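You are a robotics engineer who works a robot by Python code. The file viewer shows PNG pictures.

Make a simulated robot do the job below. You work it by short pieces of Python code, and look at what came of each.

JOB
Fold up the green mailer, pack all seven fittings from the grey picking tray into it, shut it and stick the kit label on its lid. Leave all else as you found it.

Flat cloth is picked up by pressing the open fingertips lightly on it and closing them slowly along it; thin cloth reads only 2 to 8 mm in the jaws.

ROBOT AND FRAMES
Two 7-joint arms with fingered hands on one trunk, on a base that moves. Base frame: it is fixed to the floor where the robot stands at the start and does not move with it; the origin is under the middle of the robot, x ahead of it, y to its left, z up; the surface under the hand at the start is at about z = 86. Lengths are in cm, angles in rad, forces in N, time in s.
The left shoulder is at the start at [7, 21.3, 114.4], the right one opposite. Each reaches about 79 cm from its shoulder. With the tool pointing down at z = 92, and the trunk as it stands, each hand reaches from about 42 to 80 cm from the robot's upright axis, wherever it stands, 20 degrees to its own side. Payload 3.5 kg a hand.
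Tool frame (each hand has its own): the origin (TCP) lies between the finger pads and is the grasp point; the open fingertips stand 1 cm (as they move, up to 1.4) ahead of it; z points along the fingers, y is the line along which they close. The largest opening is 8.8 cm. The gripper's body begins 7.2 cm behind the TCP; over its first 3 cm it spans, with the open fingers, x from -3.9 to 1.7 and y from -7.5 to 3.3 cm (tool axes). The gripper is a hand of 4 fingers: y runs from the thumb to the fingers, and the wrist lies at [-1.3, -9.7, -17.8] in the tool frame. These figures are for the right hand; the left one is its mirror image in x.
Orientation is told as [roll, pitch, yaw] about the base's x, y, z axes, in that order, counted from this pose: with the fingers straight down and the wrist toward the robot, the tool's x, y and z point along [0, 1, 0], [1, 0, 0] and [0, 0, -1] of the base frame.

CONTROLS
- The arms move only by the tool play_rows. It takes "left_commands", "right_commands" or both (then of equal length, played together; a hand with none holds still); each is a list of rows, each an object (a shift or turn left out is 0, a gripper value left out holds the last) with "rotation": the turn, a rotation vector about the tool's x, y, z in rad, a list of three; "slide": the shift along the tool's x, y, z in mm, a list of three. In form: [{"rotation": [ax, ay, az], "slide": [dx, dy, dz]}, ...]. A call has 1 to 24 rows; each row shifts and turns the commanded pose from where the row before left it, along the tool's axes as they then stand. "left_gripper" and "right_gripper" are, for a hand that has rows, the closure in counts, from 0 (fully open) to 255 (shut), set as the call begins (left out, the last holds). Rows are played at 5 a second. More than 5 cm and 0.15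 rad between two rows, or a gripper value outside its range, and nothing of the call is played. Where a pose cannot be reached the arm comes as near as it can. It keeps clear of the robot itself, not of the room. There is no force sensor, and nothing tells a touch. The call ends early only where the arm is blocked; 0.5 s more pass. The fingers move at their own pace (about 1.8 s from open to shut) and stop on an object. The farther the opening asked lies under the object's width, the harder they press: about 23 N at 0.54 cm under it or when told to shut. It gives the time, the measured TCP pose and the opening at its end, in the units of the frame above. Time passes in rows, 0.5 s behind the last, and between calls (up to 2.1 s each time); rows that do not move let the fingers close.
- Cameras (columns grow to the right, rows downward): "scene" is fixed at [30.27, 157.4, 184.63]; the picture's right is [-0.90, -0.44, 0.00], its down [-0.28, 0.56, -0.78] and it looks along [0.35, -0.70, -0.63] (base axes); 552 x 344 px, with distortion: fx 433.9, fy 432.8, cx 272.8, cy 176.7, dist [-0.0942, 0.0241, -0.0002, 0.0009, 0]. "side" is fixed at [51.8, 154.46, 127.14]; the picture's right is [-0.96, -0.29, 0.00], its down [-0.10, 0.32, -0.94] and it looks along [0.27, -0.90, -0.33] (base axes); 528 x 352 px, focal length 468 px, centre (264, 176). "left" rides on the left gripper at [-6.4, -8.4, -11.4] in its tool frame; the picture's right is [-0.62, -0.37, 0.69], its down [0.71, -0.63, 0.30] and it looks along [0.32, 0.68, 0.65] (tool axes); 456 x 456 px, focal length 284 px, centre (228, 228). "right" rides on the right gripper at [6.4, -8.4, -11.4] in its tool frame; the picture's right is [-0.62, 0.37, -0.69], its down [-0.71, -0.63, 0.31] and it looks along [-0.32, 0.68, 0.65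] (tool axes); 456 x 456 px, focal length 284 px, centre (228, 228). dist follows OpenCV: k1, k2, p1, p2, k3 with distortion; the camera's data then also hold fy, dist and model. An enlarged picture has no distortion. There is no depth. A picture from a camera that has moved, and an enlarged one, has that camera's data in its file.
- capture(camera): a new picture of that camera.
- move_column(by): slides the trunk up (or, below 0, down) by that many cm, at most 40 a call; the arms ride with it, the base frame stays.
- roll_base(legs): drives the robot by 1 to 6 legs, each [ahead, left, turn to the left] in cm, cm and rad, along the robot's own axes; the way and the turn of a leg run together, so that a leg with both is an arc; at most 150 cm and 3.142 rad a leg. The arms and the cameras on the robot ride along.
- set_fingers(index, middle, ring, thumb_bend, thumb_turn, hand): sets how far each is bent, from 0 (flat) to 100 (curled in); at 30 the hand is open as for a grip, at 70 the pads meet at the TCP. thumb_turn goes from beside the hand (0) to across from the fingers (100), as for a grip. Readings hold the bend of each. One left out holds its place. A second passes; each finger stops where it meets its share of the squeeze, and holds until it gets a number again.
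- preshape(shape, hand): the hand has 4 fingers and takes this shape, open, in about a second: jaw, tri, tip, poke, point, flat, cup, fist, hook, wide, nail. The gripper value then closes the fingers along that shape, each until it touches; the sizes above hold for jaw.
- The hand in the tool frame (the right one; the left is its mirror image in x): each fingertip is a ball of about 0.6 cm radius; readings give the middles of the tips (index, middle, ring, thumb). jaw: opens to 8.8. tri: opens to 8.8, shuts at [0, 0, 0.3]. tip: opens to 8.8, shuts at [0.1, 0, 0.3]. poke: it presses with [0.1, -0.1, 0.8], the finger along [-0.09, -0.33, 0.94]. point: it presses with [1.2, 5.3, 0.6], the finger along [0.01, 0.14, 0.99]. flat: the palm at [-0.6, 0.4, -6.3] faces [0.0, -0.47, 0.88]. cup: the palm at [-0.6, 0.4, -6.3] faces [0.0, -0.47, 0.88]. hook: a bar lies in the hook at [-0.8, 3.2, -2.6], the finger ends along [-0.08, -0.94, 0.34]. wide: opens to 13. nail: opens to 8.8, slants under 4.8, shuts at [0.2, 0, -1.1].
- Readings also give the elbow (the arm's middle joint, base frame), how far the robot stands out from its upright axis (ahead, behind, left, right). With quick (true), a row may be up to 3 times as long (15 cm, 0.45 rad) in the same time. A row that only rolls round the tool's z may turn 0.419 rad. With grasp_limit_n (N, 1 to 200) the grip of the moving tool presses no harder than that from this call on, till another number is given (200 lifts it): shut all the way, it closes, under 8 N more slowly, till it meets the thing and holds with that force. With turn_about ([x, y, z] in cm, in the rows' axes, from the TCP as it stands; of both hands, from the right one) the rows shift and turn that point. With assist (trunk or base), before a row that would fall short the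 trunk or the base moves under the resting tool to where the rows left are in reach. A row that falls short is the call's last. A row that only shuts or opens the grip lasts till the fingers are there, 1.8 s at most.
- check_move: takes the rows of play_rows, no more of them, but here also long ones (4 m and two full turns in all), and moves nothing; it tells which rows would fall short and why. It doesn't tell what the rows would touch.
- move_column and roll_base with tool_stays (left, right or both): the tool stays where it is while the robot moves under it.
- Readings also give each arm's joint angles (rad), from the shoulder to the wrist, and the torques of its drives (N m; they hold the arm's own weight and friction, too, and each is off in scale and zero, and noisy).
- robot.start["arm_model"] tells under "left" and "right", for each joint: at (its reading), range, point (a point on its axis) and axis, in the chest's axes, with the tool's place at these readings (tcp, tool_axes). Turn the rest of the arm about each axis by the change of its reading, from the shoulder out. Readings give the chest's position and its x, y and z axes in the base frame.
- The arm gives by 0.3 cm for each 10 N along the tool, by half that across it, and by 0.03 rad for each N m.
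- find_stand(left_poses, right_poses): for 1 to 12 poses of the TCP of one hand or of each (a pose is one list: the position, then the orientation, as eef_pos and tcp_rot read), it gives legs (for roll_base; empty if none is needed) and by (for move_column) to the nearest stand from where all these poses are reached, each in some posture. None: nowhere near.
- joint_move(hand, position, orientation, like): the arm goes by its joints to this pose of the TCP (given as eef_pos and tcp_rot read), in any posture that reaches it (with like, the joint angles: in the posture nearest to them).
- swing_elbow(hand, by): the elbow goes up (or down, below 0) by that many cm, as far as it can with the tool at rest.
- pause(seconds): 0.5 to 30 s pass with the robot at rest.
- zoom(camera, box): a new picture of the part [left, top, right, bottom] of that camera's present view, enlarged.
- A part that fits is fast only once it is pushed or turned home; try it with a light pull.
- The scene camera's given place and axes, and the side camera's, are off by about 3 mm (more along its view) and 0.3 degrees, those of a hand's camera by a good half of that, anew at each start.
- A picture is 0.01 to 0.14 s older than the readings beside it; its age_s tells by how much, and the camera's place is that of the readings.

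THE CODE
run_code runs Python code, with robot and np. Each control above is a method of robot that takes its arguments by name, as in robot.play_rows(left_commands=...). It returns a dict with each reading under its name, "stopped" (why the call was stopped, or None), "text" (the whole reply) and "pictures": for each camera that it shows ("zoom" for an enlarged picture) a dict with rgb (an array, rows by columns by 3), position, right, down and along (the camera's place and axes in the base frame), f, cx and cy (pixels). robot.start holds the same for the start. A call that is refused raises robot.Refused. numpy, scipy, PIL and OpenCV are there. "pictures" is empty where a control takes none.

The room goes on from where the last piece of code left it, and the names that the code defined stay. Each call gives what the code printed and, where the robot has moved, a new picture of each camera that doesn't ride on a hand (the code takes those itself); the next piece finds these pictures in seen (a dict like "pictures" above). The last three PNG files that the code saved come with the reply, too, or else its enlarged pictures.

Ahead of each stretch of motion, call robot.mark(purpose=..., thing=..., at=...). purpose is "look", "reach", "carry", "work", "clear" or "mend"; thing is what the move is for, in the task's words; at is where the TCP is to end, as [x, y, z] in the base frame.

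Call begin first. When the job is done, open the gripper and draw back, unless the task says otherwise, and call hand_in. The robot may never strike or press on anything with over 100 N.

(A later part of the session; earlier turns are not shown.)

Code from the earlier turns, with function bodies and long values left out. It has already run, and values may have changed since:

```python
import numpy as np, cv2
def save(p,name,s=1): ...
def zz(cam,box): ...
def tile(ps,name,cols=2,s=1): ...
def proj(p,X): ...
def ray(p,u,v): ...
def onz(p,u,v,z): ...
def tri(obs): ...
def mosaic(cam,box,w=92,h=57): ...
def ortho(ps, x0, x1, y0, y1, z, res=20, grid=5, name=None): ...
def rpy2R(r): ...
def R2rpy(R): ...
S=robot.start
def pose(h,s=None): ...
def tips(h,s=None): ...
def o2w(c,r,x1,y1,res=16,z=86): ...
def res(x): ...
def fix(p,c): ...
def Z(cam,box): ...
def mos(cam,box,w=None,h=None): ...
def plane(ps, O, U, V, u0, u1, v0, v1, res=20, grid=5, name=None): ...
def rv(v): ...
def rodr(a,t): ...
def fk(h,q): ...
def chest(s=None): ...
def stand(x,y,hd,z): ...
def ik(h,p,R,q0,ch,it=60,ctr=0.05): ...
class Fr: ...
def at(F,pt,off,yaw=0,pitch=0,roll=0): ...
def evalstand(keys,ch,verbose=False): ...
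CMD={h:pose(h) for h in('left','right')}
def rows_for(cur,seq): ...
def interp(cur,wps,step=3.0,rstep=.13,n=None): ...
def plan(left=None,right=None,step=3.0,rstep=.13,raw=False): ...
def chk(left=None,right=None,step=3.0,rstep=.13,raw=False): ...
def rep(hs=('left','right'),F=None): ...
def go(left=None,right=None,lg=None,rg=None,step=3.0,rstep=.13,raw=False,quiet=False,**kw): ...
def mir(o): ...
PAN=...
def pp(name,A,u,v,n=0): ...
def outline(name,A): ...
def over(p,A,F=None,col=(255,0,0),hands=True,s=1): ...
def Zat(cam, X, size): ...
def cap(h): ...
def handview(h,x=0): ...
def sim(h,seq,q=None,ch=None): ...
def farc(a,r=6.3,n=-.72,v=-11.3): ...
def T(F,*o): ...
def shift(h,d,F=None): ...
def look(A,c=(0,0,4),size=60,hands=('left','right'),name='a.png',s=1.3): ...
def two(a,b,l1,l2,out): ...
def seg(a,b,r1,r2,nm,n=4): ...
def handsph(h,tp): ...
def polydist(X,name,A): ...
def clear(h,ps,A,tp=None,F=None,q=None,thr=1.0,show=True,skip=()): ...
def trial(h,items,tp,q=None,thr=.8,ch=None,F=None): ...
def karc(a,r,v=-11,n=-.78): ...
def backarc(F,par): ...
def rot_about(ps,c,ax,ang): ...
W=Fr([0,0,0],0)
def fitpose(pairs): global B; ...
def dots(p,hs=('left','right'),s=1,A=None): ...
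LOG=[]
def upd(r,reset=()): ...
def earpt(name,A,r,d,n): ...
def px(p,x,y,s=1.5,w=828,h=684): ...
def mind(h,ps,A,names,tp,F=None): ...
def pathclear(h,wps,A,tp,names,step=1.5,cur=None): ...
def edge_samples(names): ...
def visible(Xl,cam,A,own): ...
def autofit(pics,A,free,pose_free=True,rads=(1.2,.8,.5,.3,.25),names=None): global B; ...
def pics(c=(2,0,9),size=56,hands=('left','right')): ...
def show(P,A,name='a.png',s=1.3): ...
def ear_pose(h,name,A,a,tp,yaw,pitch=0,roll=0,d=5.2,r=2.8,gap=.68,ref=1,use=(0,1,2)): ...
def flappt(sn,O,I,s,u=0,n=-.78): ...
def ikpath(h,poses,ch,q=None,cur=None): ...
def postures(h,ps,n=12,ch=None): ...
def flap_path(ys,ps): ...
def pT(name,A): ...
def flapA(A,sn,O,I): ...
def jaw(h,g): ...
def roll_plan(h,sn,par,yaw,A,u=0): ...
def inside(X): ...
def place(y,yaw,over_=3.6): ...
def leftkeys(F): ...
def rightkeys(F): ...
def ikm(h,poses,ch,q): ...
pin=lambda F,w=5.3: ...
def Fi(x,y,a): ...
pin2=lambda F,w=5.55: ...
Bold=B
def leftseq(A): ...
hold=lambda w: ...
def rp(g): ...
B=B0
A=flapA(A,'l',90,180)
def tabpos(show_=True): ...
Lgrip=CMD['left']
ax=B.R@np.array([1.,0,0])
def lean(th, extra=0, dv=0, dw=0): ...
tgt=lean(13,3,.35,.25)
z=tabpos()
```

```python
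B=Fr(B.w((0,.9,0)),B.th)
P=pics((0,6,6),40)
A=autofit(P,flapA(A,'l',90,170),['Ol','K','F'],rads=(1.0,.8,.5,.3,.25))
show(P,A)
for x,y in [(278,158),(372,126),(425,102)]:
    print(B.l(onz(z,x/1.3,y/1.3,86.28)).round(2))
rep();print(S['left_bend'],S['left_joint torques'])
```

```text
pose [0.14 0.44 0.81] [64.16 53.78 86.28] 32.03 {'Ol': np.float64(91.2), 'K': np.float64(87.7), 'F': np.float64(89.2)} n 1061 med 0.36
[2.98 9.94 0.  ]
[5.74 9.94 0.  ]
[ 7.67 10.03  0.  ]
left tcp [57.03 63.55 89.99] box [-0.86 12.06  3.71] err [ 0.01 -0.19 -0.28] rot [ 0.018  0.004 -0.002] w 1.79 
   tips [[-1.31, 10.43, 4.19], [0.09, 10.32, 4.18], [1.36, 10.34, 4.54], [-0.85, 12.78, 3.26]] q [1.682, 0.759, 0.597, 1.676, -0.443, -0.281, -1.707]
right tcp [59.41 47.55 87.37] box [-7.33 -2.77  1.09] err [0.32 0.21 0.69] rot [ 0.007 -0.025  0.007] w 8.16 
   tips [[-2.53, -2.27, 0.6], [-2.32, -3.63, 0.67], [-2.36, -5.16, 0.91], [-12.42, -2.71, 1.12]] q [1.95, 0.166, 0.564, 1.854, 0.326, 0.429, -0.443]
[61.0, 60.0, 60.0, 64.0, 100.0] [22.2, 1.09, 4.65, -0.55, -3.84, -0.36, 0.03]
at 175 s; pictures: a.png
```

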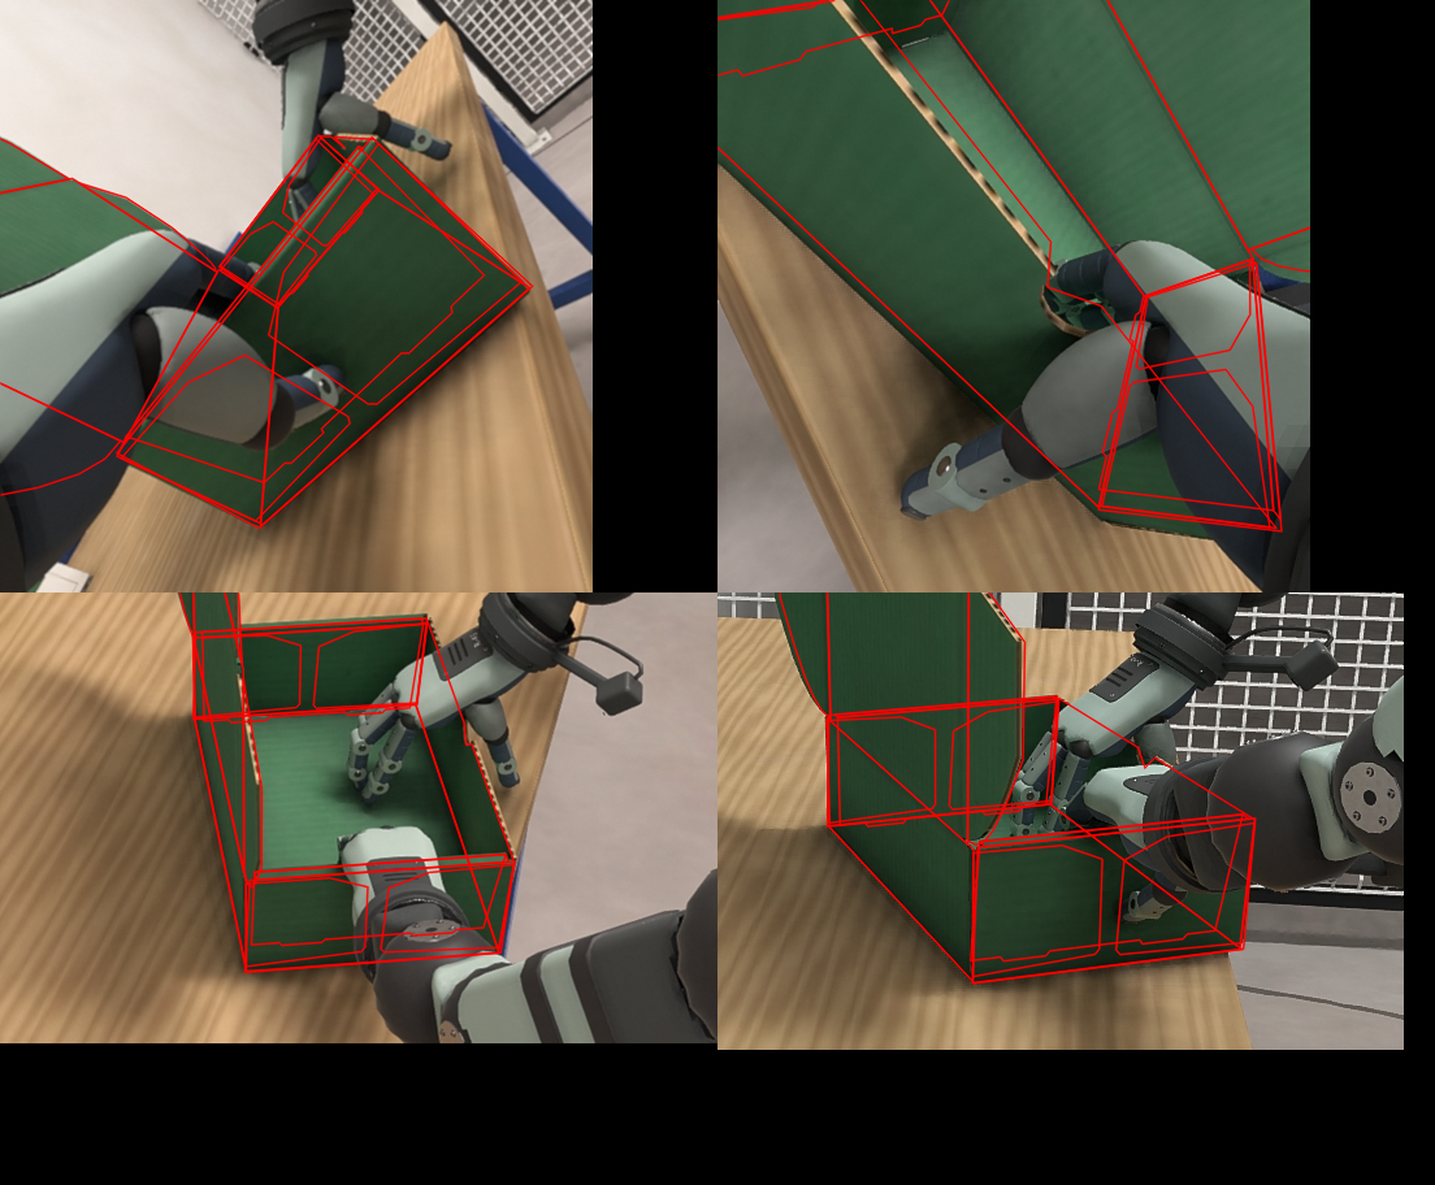

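```python
B=Fr(B.w((0,-.4,0)),B.th)
tpl=jaw('left',185)
low=at(B,(0.05,10.0,2.0),tpl[1],-90,5)
print(B.l(low[0]+tpl@low[1].T).round(2),clear('left',low,flapA(A,'l',90,167),tpl,show=False))
CMD['left']=pose('left')
mid=at(B,(0.05,10.45,3.6),tpl[1],-90,18)
print(B.l(mid[0]+tpl@mid[1].T).round(2))
robot.mark(purpose='mend',thing='green mailer (left tabs into slots)',at=low[0].round(1).tolist())
go(left=[CMD['left']]+interp(CMD['left'],[mid,low],.5,.07),lg=185,raw=True)
z=tabpos();tile([z,cap('left'),Zat('scene',B.w((0,10,5)),30),Zat('side',B.w((0,10,5)),30)],'a.png',2,1.3)
print(S['left_bend'],S['left_joint torques'])
```

```text
[[-1.33 10.02  2.  ]
 [ 0.05 10.    2.  ]
 [ 1.46 10.02  2.3 ]
 [-0.84 13.66  1.71]] ['Fel:thT 0.6', 'Ol:thT 0.1', 'Rl:palm 0.8', 'Il:idxT -0.1']
[[-1.33 10.47  3.6 ]
 [ 0.05 10.45  3.6 ]
 [ 1.46 10.53  3.89]
 [-0.84 13.95  2.5 ]]
left tcp [57.44 63.1  88.7 ] box [-0.75 11.86  2.42] err [0.1  0.04 0.29] rot [-0.019 -0.005  0.001] w 2.34 
   tips [[-1.26, 10.01, 2.13], [0.27, 10.05, 2.27], [1.56, 10.03, 2.67], [-0.75, 13.83, 1.99]] q [1.89, 0.545, 0.553, 1.717, -0.059, -0.159, -1.515]
[59.0, 59.0, 59.0, 59.0, 100.0] [20.52, -1.0, 3.49, -2.24, -1.22, -0.15, 0.11]
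at 178 s; pictures: scene, side, a.png
```

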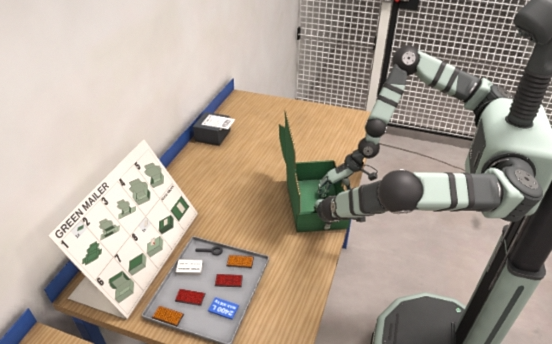

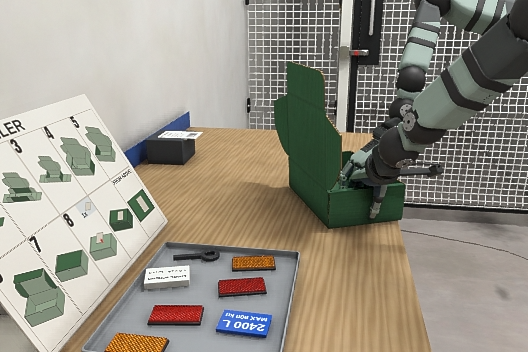

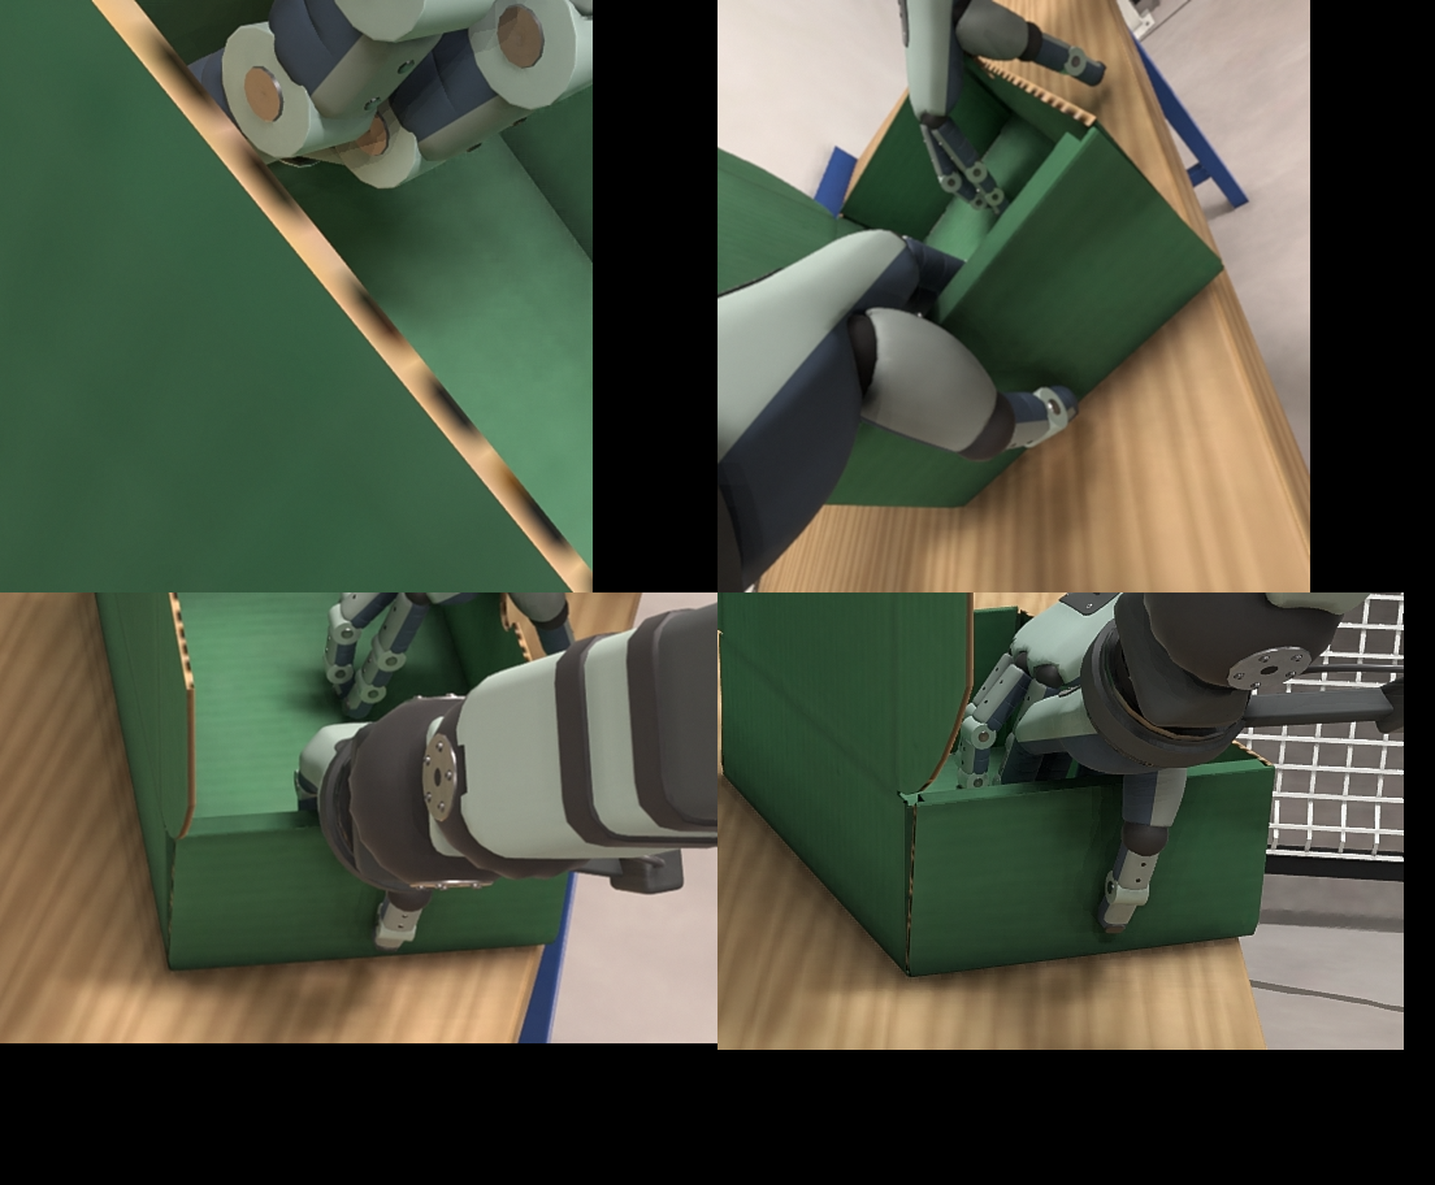

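```python
tgt=(B.w((-.85,12.5,2.55)),B.ori(-90,16))
robot.mark(purpose='work',thing='green mailer (left tabs into slots)',at=tgt[0].round(1).tolist())
c=CMD['left']
go(left=[c]+interp(c,[tgt],n=5),lg=255,raw=True)
upd(robot.pause(seconds=.5));rep()
z=tabpos();tile([z,cap('left'),Zat('scene',B.w((0,10,5)),30),Zat('side',B.w((0,10,5)),30)],'a.png',2,1.3)
print(S['left_bend'],S['left_joint torques'])
```

```text
left tcp [57.01 63.7  88.86] box [-0.8  12.6   2.58] err [0.05 0.1  0.03] rot [-0.001 -0.001  0.004] w 0.91 
   tips [[-0.95, 11.74, 2.52], [0.22, 11.79, 2.57], [1.53, 11.73, 2.87], [-0.8, 13.29, 2.32]] q [1.815, 0.67, 0.552, 1.728, -0.237, -0.18, -1.625]
left tcp [57.01 63.71 88.88] box [-0.8  12.61  2.6 ] err [0.05 0.11 0.05] rot [-0.001 -0.001  0.006] w 0.9 
   tips [[-0.94, 11.75, 2.54], [0.23, 11.8, 2.59], [1.54, 11.75, 2.89], [-0.8, 13.3, 2.34]] q [1.815, 0.668, 0.552, 1.728, -0.236, -0.182, -1.623]
right tcp [59.36 47.48 87.4 ] box [-7.41 -2.4   1.12] err [0.24 0.17 0.72] rot [ 0.006 -0.029  0.007] w 8.2 
   tips [[-2.61, -1.9, 0.65], [-2.43, -3.18, 0.68], [-2.44, -4.79, 0.96], [-12.5, -2.34, 1.13]] q [1.965, 0.169, 0.569, 1.866, 0.333, 0.424, -0.436]
[70.0, 68.0, 67.0, 64.0, 100.0] [22.68, 0.14, 4.67, -2.44, -3.22, 0.05, 0.05]
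at 180 s; pictures: scene, side, a.png
```

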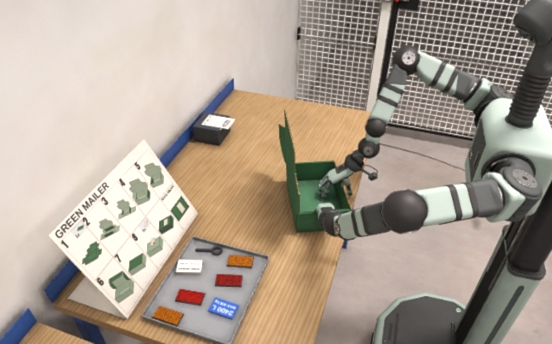

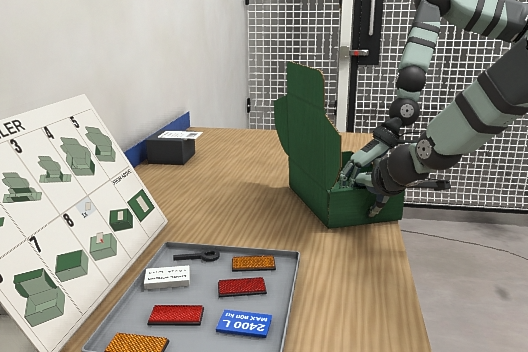

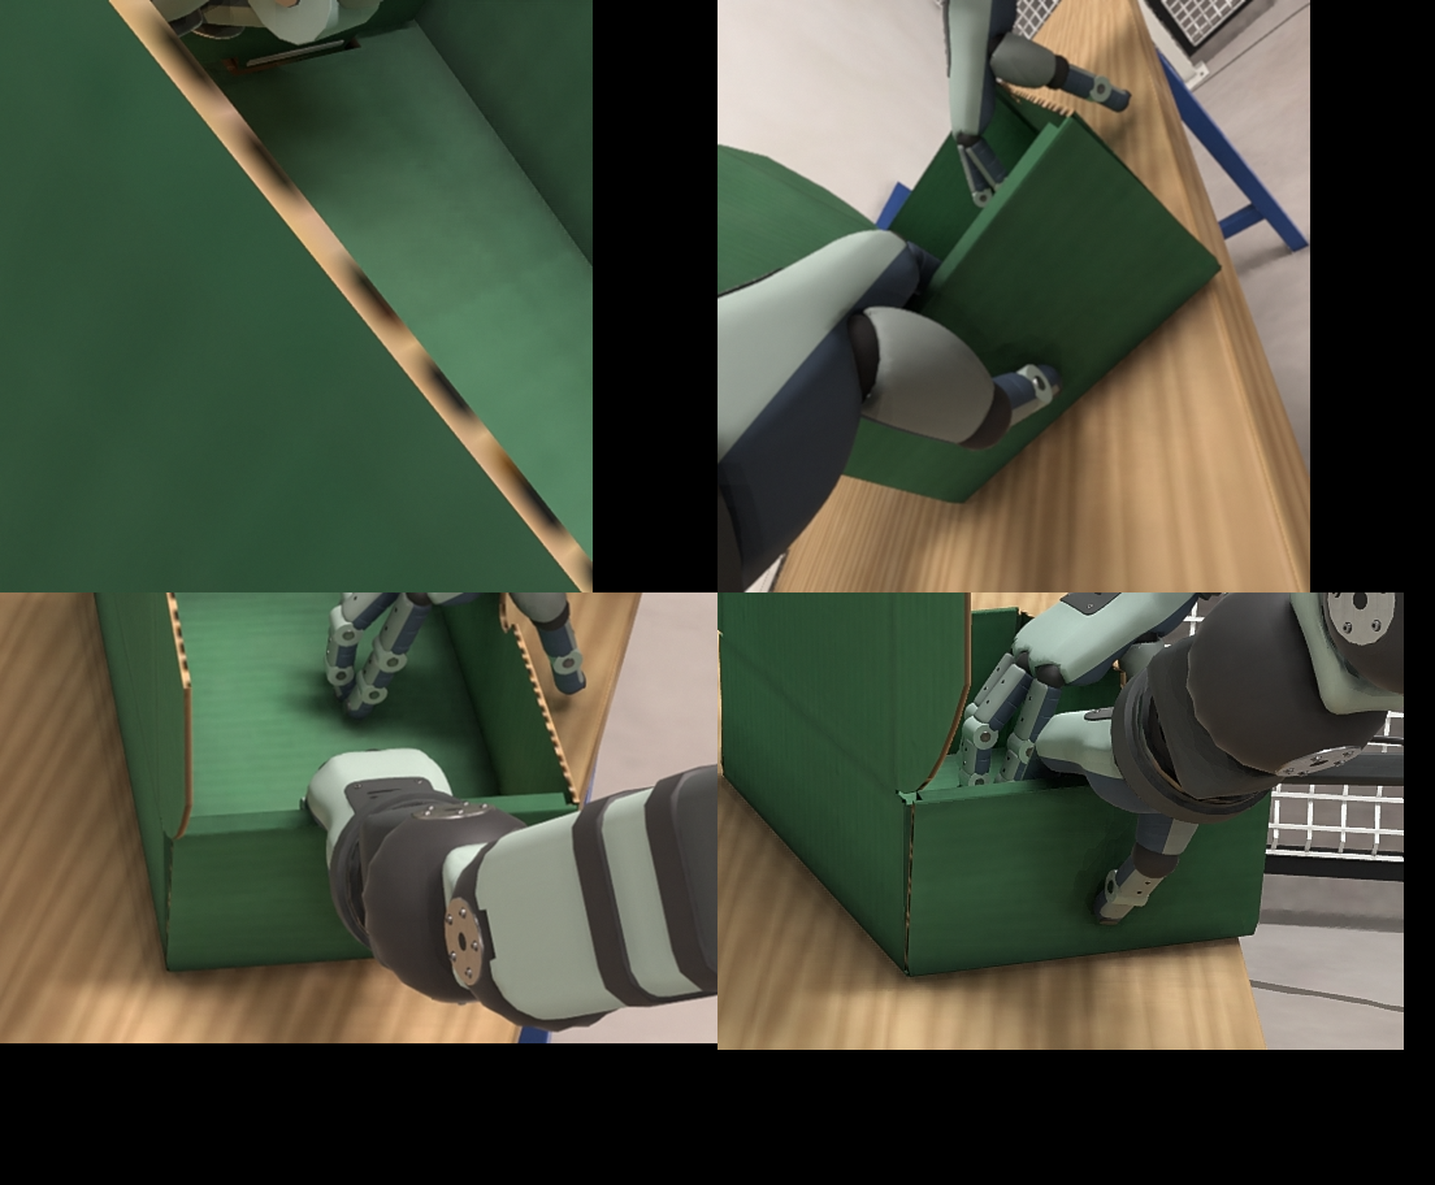

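```python
tgt=(B.w((-.85,12.55,2.15)),B.ori(-90,6))
go(left=[tgt],step=.3,rstep=.06)
robot.mark(purpose='clear',thing='green mailer (left side wall)',at=(tgt[0]+[0,0,.5]).round(1).tolist())
go(left=[tgt,shift('left',(0,-.2,.4))],lg=160,raw=True)
z=tabpos();tile([z,cap('left'),Zat('scene',B.w((0,10,5)),30),Zat('side',B.w((0,10,5)),30)],'a.png',2,1.3)
```

```text
left tcp [57.28 63.68 88.91] box [-0.58 12.44  2.63] err [ 0.27 -0.11  0.48] rot [-0.025 -0.004  0.001] w 0.68 
   tips [[-1.45, 11.76, 2.42], [0.39, 11.68, 2.47], [1.77, 11.78, 2.81], [-0.61, 13.29, 2.38]] q [1.892, 0.571, 0.536, 1.724, -0.093, -0.166, -1.532]
left tcp [57.16 63.48 89.11] box [-0.79 12.33  2.83] err [ 0.06 -0.02  0.28] rot [-0.023 -0.003  0.001] w 3.15 
   tips [[-1.15, 10.11, 2.68], [0.15, 10.09, 2.7], [1.55, 10.09, 3.09], [-0.8, 14.65, 2.31]] q [1.901, 0.569, 0.536, 1.731, -0.086, -0.168, -1.527]
at 183 s; pictures: scene, side, a.png
```

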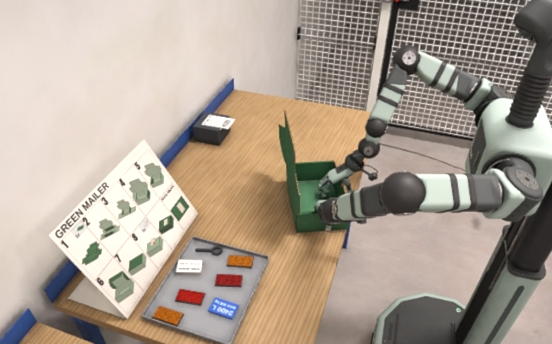

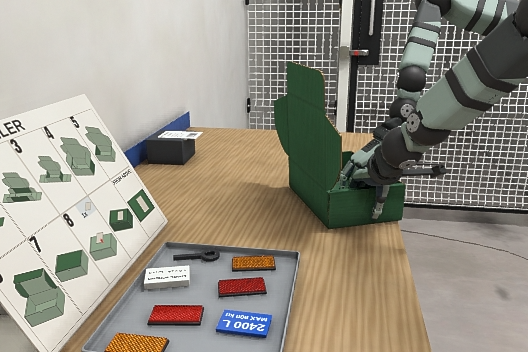

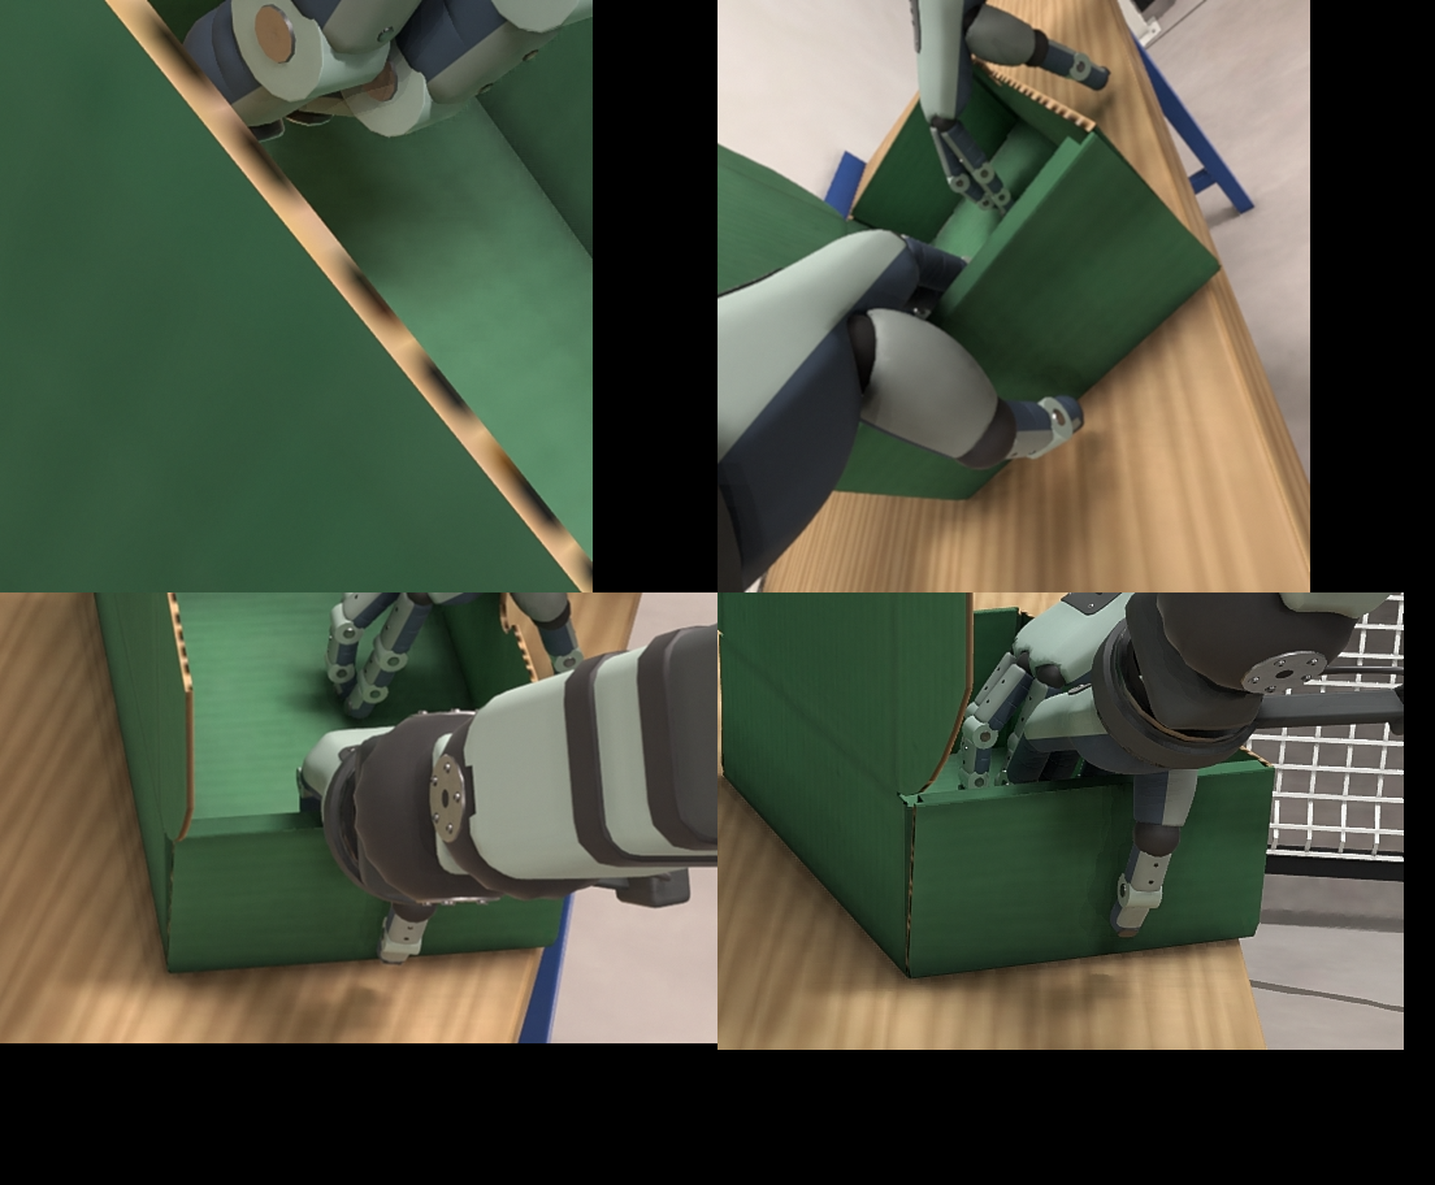

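```python
go(left=[shift('left',(0,0,3.0))],step=1.0)
z=tabpos();tile([z,cap('left'),Zat('scene',B.w((0,10,5)),30),Zat('side',B.w((0,10,5)),30)],'a.png',2,1.3)
```

```text
left tcp [57.08 63.69 92.3 ] box [-0.75 12.55  6.02] err [0.1  0.2  0.47] rot [-0.023 -0.003  0.001] w 3.15 
   tips [[-1.1, 10.33, 5.87], [0.2, 10.31, 5.89], [1.59, 10.31, 6.28], [-0.76, 14.87, 5.5]] q [1.998, 0.59, 0.531, 1.784, -0.051, -0.192, -1.492]
at 184 s; pictures: scene, side, a.png
```

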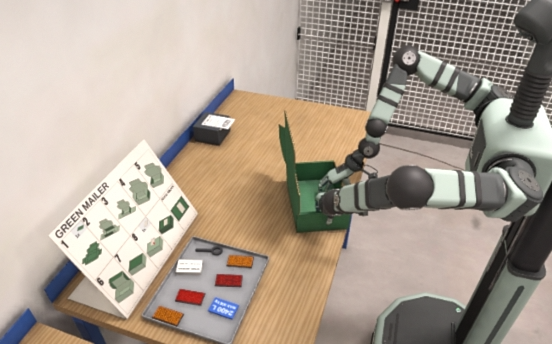

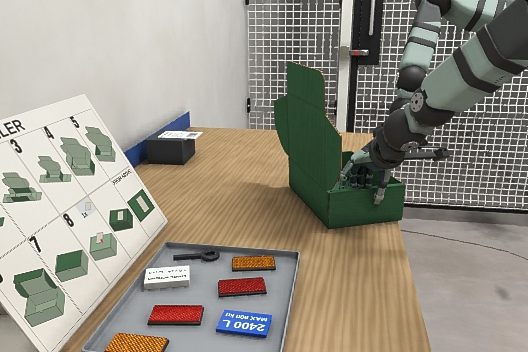

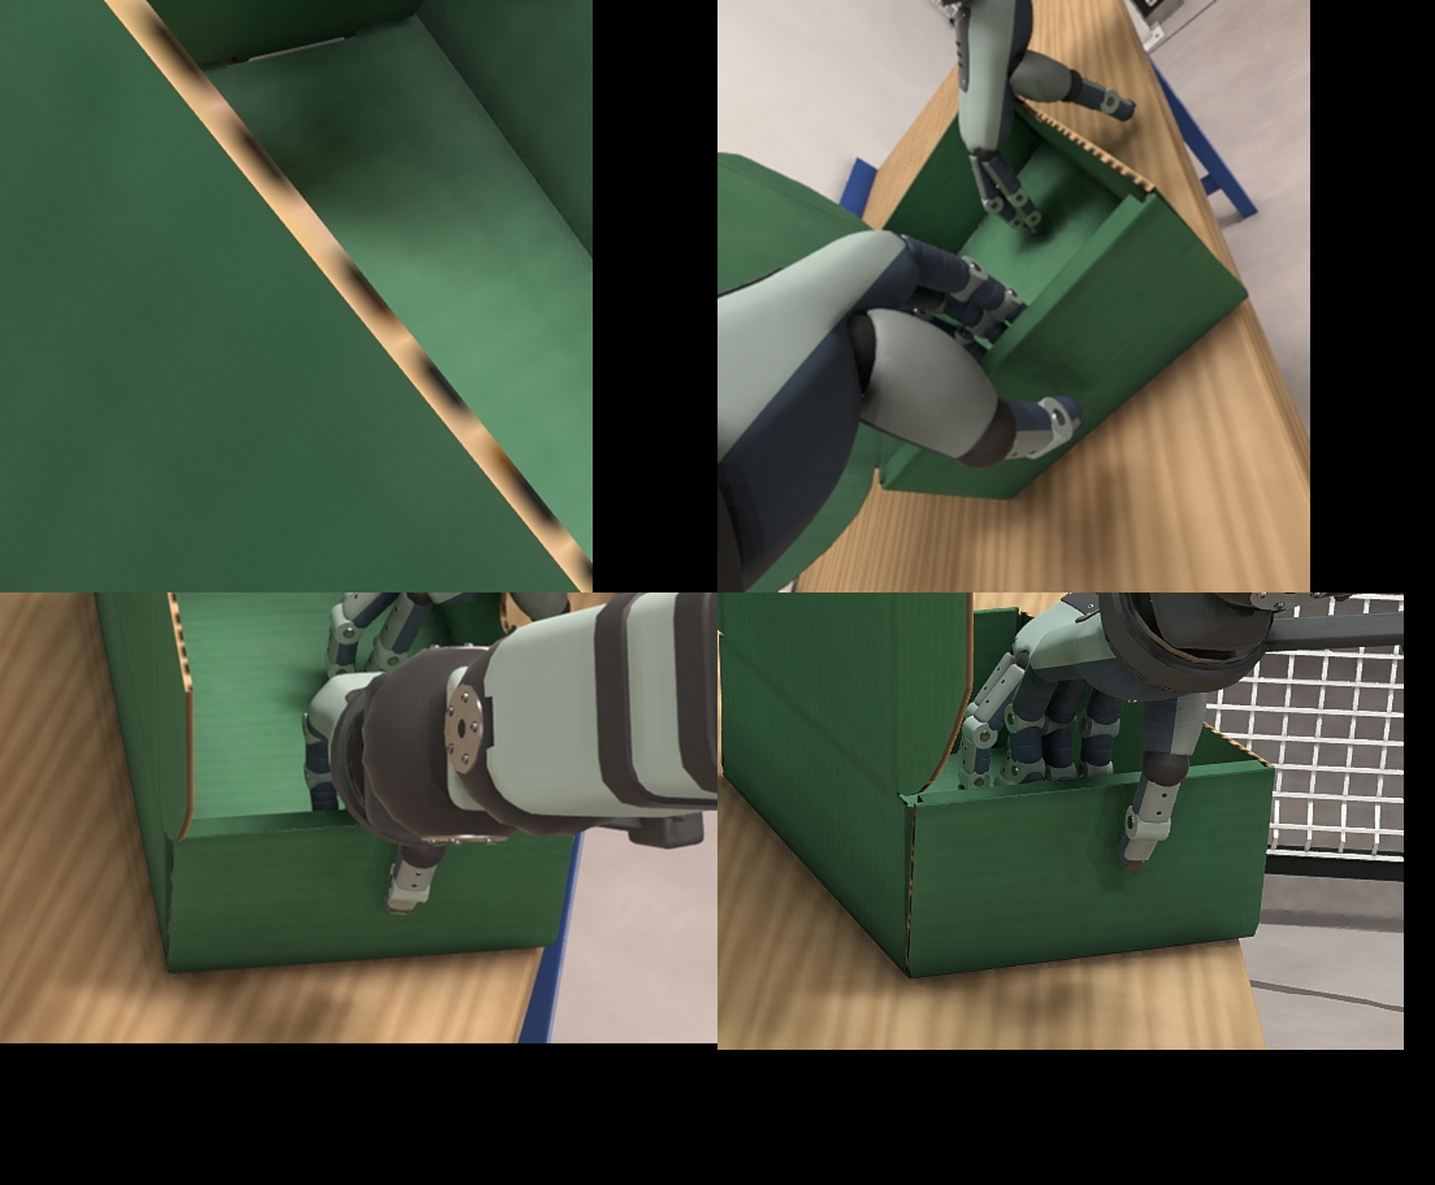

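```python
CMD['left']=pose('left')
A=flapA(A,'l',90,180);A.update(Kel=90,Fel=90)
P=pics((0,4,6),44);A=autofit(P,A,['K','F','D','Wl','Wr'],rads=(.8,.5,.3,.25))
print(PAN['Wl'],PAN['T'],PAN['D'])
print(S['stands out'],S['robot x, y, heading'],S['chest position'],S['trunk travel left (down, up)'])
F3=Fi(68.5,55.5,0)
def carry(ps,Fa,Fb): return Fb.w(Fa.l(ps[0])),Fb.R@Fa.R.T@ps[1]
for h in('left','right'): print(h,ikpath(h,[carry(CMD[h],B,F3)],chest(),cur=CMD[h]))
ITEMS={'orangeA':(74.4,87.3,20),'redA':(74,94.6,24),'blue':(70.6,103,5),'redB':(80.5,104,16),'orangeB':(82.4,111.7,7),'screws':(86.6,95.3,25),'key':(84.5,87.6,24)}
pk=[(np.array([x,y,87.6]),W.ori(a-90)) for x,y,a in ITEMS.values()]
pl=[at(F3,(u,v,1.4),(0,0,0),yw) for u,v,yw in [(0,-7,-75),(0,7,-75),(-3,-7,-75),(3,0,-70)]]+[at(F3,(0,18,13),(0,0,0),-75)]
c0=chest()[0];rb=S['robot x, y, heading'];print(c0,rb)
res=[]
for x in (14,18,22,26):
  for y in (56,62,68,74):
    for hd in (0,.2,.4):
      for z in (114.4,121.4):
        ch=stand(x,y,hd,z)
        o,_=ikm('left',pk+pl,ch,np.array(S['left_joint angles']));res.append((min(o),x,y,hd,z,o))
res.sort(reverse=True)
for r in res[:10]:print(r)
```

```text
pose [-0.    0.39 -0.16] [64.16 53.77 86.28] 31.86 {'K': np.float64(86.6), 'F': np.float64(88.9), 'D': np.float64(2.1), 'Wl': np.float64(0.3), 'Wr': np.float64(-11.3)} n 1216 med 0.36
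('D', (0, 11.75), (1, 0), [(16.2, 11.75), (16.4, 12.9), (17, 14), (18, 15.1), (20, 16.7), (23, 18.65), (28.9, 18.65), (31.3, 11.75)]) ('D', (32, 0), (0, -1), [(32, -11.25), (37.5, -11.25), (38.7, -10.7), (39.2, -9.5), (39.2, 9.5), (38.7, 10.7), (37.5, 11.25), (32, 11.25)]) ('K', (16, 0), (0, -1), [(16, -11.75), (32, -11.75), (32, 11.75), (16, 11.75)])
[56.6, 26.5, 44.3, 30.9] [8.82, 45.2, 0.158] [9.36, 45.3, 121.15] [-77.8, 6.2]
left [0.33]
right [0.37]
[  9.36  45.3  121.15] [8.82, 45.2, 0.158]
(0.07, 26, 74, 0, 114.4, [0.69, 0.69, 0.68, 0.94, 0.65, 0.85, 0.75, 0.07, 0.55, 0.11, 0.32, 0.54])
(0.05, 26, 74, 0, 121.4, [0.79, 0.79, 0.92, 1.02, 0.39, 0.85, 0.75, 0.05, 0.53, 0.1, 0.31, 0.54])
(-1.9, 22, 74, 0, 114.4, [0.88, 0.86, 0.8, 0.95, -1.9, 0.6, 0.83, 0.03, 0.54, 0.08, 0.27, 0.72])
(-3.0, 26, 68, 0, 121.4, [0.82, 0.87, 0.96, 0.87, -3.0, 0.64, 0.92, 0.3, 0.74, 0.31, 0.5, 0.47])
(-3.8, 22, 74, 0, 121.4, [0.87, 0.98, 1.03, 0.77, -3.8, 0.55, 0.72, -3.2, 0.5, 0.05, 0.24, 0.72])
(-5.0, 26, 68, 0.2, 114.4, [0.82, 0.91, 0.91, 0.71, -5.0, 0.57, 0.64, 0.03, 0.49, 0.08, 0.25, 0.67])
(-5.8, 22, 68, 0, 114.4, [0.88, 0.82, 0.83, 0.69, -5.8, 0.59, 0.85, 0.24, 0.68, 0.29, 0.46, 0.65])
(-6.5, 26, 68, 0.2, 121.4, [0.77, 0.88, 0.91, 0.47, -6.5, 0.22, 0.59, -0.9, 0.47, 0.07, 0.23, 0.68])
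(-6.7, 26, 62, 0, 114.4, [0.75, 0.68, 0.75, 0.73, -6.7, 0.81, 1.02, 0.43, 0.55, 0.48, 0.67, 0.45])
(-7.5, 18, 74, 0, 114.4, [0.85, 0.95, 0.93, 0.5, -6.4, -1.5, 0.48, -7.5, 0.46, -1.0, 0.18, 0.81])
at 184 s; pictures: 617_zoom.png, 618_zoom.png
```

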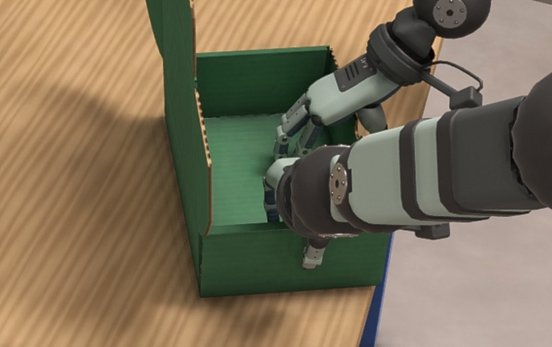

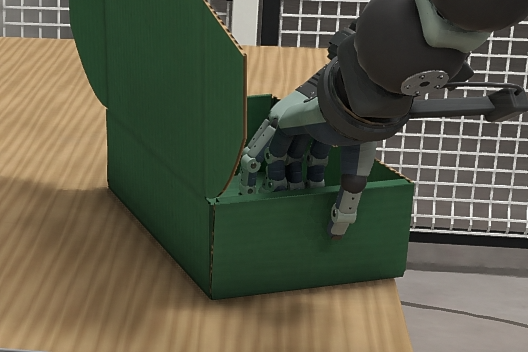

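```python
s1=Z('scene',[300,190,546,343]);s2=Z('side',[330,170,528,302])
tile([s1,s2,cap('left'),cap('right')],'a.png',2,1.4)
print(robot.start['text'][:1500])
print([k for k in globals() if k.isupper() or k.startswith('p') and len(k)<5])
```

```text
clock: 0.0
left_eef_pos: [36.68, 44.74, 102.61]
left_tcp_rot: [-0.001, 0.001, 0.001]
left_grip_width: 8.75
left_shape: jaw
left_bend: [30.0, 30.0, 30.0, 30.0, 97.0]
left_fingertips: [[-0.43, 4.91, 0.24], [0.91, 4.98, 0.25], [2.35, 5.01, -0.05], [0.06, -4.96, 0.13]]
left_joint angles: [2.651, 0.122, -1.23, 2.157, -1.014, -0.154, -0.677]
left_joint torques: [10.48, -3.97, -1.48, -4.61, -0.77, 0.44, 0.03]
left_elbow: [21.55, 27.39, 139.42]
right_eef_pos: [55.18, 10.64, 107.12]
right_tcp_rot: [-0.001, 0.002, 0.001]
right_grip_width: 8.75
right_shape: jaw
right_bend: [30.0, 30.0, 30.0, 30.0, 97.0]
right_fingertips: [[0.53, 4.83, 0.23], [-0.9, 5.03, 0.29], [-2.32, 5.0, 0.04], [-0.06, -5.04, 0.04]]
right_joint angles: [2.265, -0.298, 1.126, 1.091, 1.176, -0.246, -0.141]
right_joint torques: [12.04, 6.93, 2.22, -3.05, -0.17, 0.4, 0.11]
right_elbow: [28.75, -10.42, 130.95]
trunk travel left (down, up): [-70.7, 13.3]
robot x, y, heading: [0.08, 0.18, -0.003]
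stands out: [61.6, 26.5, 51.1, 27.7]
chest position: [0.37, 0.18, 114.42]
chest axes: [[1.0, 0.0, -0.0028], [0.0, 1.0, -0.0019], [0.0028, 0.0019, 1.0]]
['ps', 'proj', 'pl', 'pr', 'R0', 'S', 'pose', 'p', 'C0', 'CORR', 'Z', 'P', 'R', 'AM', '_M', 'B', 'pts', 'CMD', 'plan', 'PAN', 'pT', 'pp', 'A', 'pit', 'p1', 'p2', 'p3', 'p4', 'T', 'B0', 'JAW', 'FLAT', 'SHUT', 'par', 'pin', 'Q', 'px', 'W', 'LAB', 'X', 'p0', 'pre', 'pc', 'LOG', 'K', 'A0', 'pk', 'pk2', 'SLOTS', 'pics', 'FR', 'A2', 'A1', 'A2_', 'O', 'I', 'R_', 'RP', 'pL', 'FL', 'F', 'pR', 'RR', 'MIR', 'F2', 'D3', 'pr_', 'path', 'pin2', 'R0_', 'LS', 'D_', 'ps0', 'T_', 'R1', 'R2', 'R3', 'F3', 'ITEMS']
at 184 s; pictures: a.png
```

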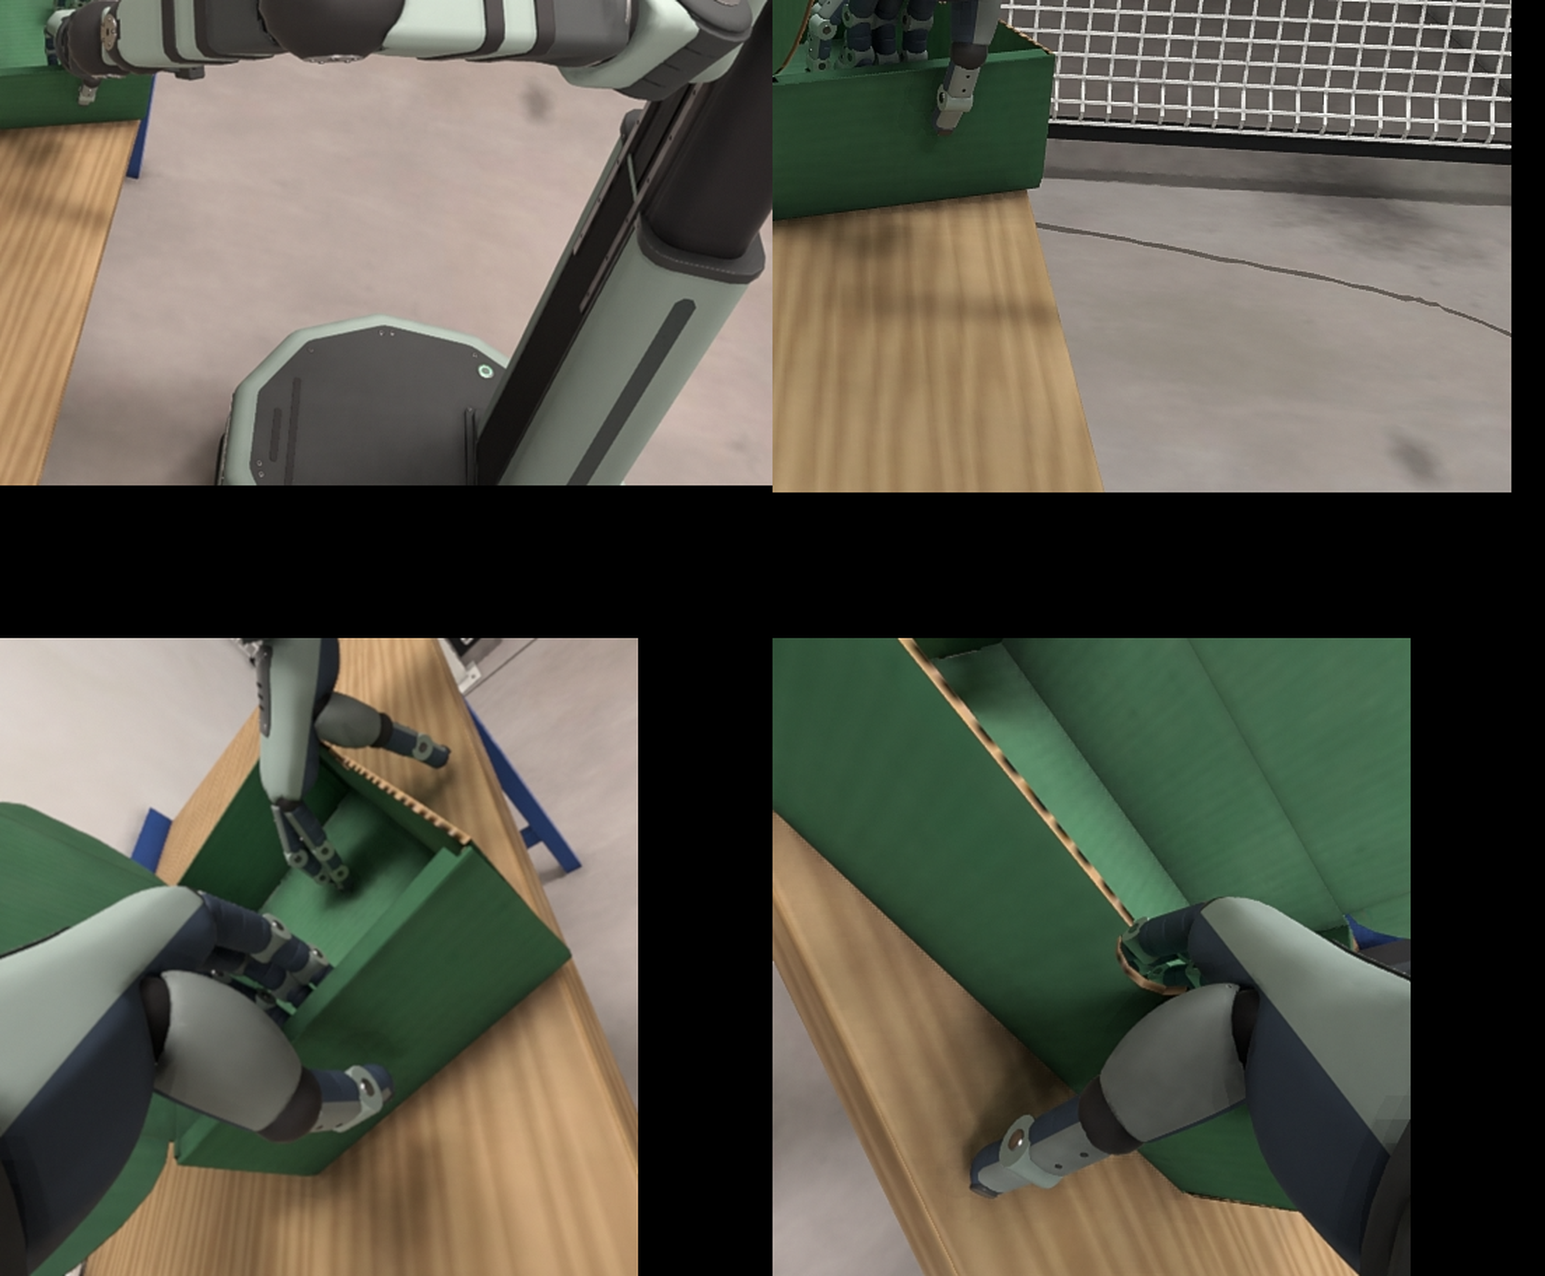

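```python
res=[]
for F in (Fi(68.5,59,-6),Fi(70,60,-8),Fi(68,58,4)):
  pl=[at(F,(u,v,1.4),(0,0,0),yw) for u,v,yw in [(0,-7,-70),(0,7,-70),(-3,-7,-70),(3,0,-70)]]+[at(F,(-2,18,13),(0,0,0),-70)]
  for x in (22,25,28):
   for y in (68,72,76):
    for hd in (-.2,-.1,0,.15):
      ch=stand(x,y,hd,119)
      o,_=ikm('left',pk+pl,ch,np.array(S['left_joint angles']));res.append((min(o),F.O[:2].tolist(),round(np.degrees(F.th)),x,y,hd,o))
res.sort(key=lambda r:-r[0])
for r in res[:14]:print(r)
for F in (Fi(68.5,59,-6),Fi(70,60,-8),Fi(68,58,4)):
  print([ikpath(h,[carry(CMD[h],B,F)],chest(),cur=CMD[h]) for h in('left','right')])
```

```text
(0.41, [70.0, 60.0], -8, 25, 72, -0.2, [0.63, 0.66, 0.62, 0.93, 0.57, 0.96, 0.91, 0.41, 0.65, 0.5, 0.68, 0.43])
(0.38, [70.0, 60.0], -8, 28, 68, -0.1, [0.62, 0.67, 0.68, 0.98, 0.46, 1.02, 0.92, 0.42, 0.57, 0.51, 0.69, 0.38])
(0.34, [70.0, 60.0], -8, 25, 72, -0.1, [0.71, 0.73, 0.75, 1.04, 0.43, 0.99, 0.88, 0.34, 0.75, 0.42, 0.58, 0.52])
(0.34, [70.0, 60.0], -8, 25, 76, -0.2, [0.62, 0.62, 0.61, 0.89, 0.82, 1.01, 0.89, 0.34, 0.73, 0.42, 0.59, 0.45])
(0.34, [70.0, 60.0], -8, 28, 72, -0.1, [0.59, 0.61, 0.66, 0.93, 0.73, 0.96, 0.83, 0.34, 0.63, 0.42, 0.6, 0.39])
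(0.33, [68.5, 59.0], -6, 25, 72, -0.2, [0.63, 0.66, 0.62, 0.93, 0.57, 0.96, 0.91, 0.39, 0.59, 0.48, 0.68, 0.33])
(0.33, [68.5, 59.0], -6, 25, 72, -0.1, [0.71, 0.73, 0.75, 1.04, 0.43, 0.99, 0.88, 0.33, 0.69, 0.4, 0.57, 0.42])
(0.33, [70.0, 60.0], -8, 28, 76, -0.2, [0.49, 0.5, 0.52, 0.78, 0.93, 0.94, 0.9, 0.35, 0.62, 0.42, 0.62, 0.33])
(0.32, [68.5, 59.0], -6, 25, 76, -0.2, [0.62, 0.62, 0.61, 0.89, 0.82, 1.01, 0.89, 0.32, 0.68, 0.39, 0.58, 0.36])
(0.32, [70.0, 60.0], -8, 22, 76, -0.2, [0.75, 0.74, 0.71, 1.02, 0.52, 1.0, 0.89, 0.32, 0.73, 0.41, 0.56, 0.58])
(0.31, [68.5, 59.0], -6, 22, 76, -0.2, [0.75, 0.74, 0.71, 1.02, 0.52, 1.0, 0.89, 0.31, 0.73, 0.38, 0.56, 0.49])
(0.3, [68.5, 59.0], -6, 28, 72, -0.1, [0.59, 0.61, 0.66, 0.93, 0.73, 0.96, 0.83, 0.32, 0.58, 0.39, 0.6, 0.3])
(0.3, [70.0, 60.0], -8, 28, 68, -0.2, [0.55, 0.51, 0.67, 0.79, 0.56, 0.8, 0.86, 0.47, 0.48, 0.57, 0.68, 0.3])
(0.3, [70.0, 60.0], -8, 28, 72, -0.2, [0.51, 0.55, 0.58, 0.83, 0.8, 0.89, 0.88, 0.41, 0.54, 0.5, 0.71, 0.3])
[[-3.4], [0.2]]
[[-6.1], [0.15]]
[[0.62], [0.35]]
at 184 s; pictures: none, as the robot has not moved
```

```python
B=Fr(B.w((0,-.3,0)),B.th)
F3=Fi(69.5,59.5,-6)
gl=(B.w((-.85,12.5,5.6)),B.ori(-90,5));hr=(CMD['right'][0]+[0,0,.42],CMD['right'][1])
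def Fm(t): return Fr(B.O+(F3.O-B.O)*t,B.th+(F3.th-B.th)*t)
wl=[];wr=[]
for t in np.linspace(0,1,15)[1:]:
    ps=carry(gl,B,Fm(t));wl.append(rot_about(ps,ps[0],[0,0,1],10*t));ps=carry(hr,B,Fm(t));wr.append(ps)
print(ikpath('left',wl[3::5],chest(),cur=gl),ikpath('right',wr[3::5],chest(),cur=hr))
r=chk(left=[gl]+wl,right=[hr]+wr,raw=True)
```

```text
[0.92, 0.81, -2.3] [0.59, 0.4, 0.18]
check 15 rows: left hand would fall short: row 14, 15 (row 14: the arm is stretched; short by 0.5 cm and 0.017 rad; no clear posture reaches the last pose from here; it does with the base 10.0 cm ahead and 0.0 to the left; it does with the tool turned by [0.401, -0.349, 0.035] rad about the base axes; with assist the robot looks for a place from which the rows are in reach)
left fingertips at the last pose, as now bent (base frame): [[69.6, 69.7, 91.6], [71.0, 69.8, 91.6], [72.4, 69.9, 92.0], [69.8, 74.3, 91.4]]
right fingertips at the last pose, as now bent (base frame): [[66.3, 57.5, 86.7], [66.4, 56.0, 86.7], [66.2, 54.7, 87.0], [56.6, 58.1, 87.4]]
at 184 s; pictures: scene, side
```

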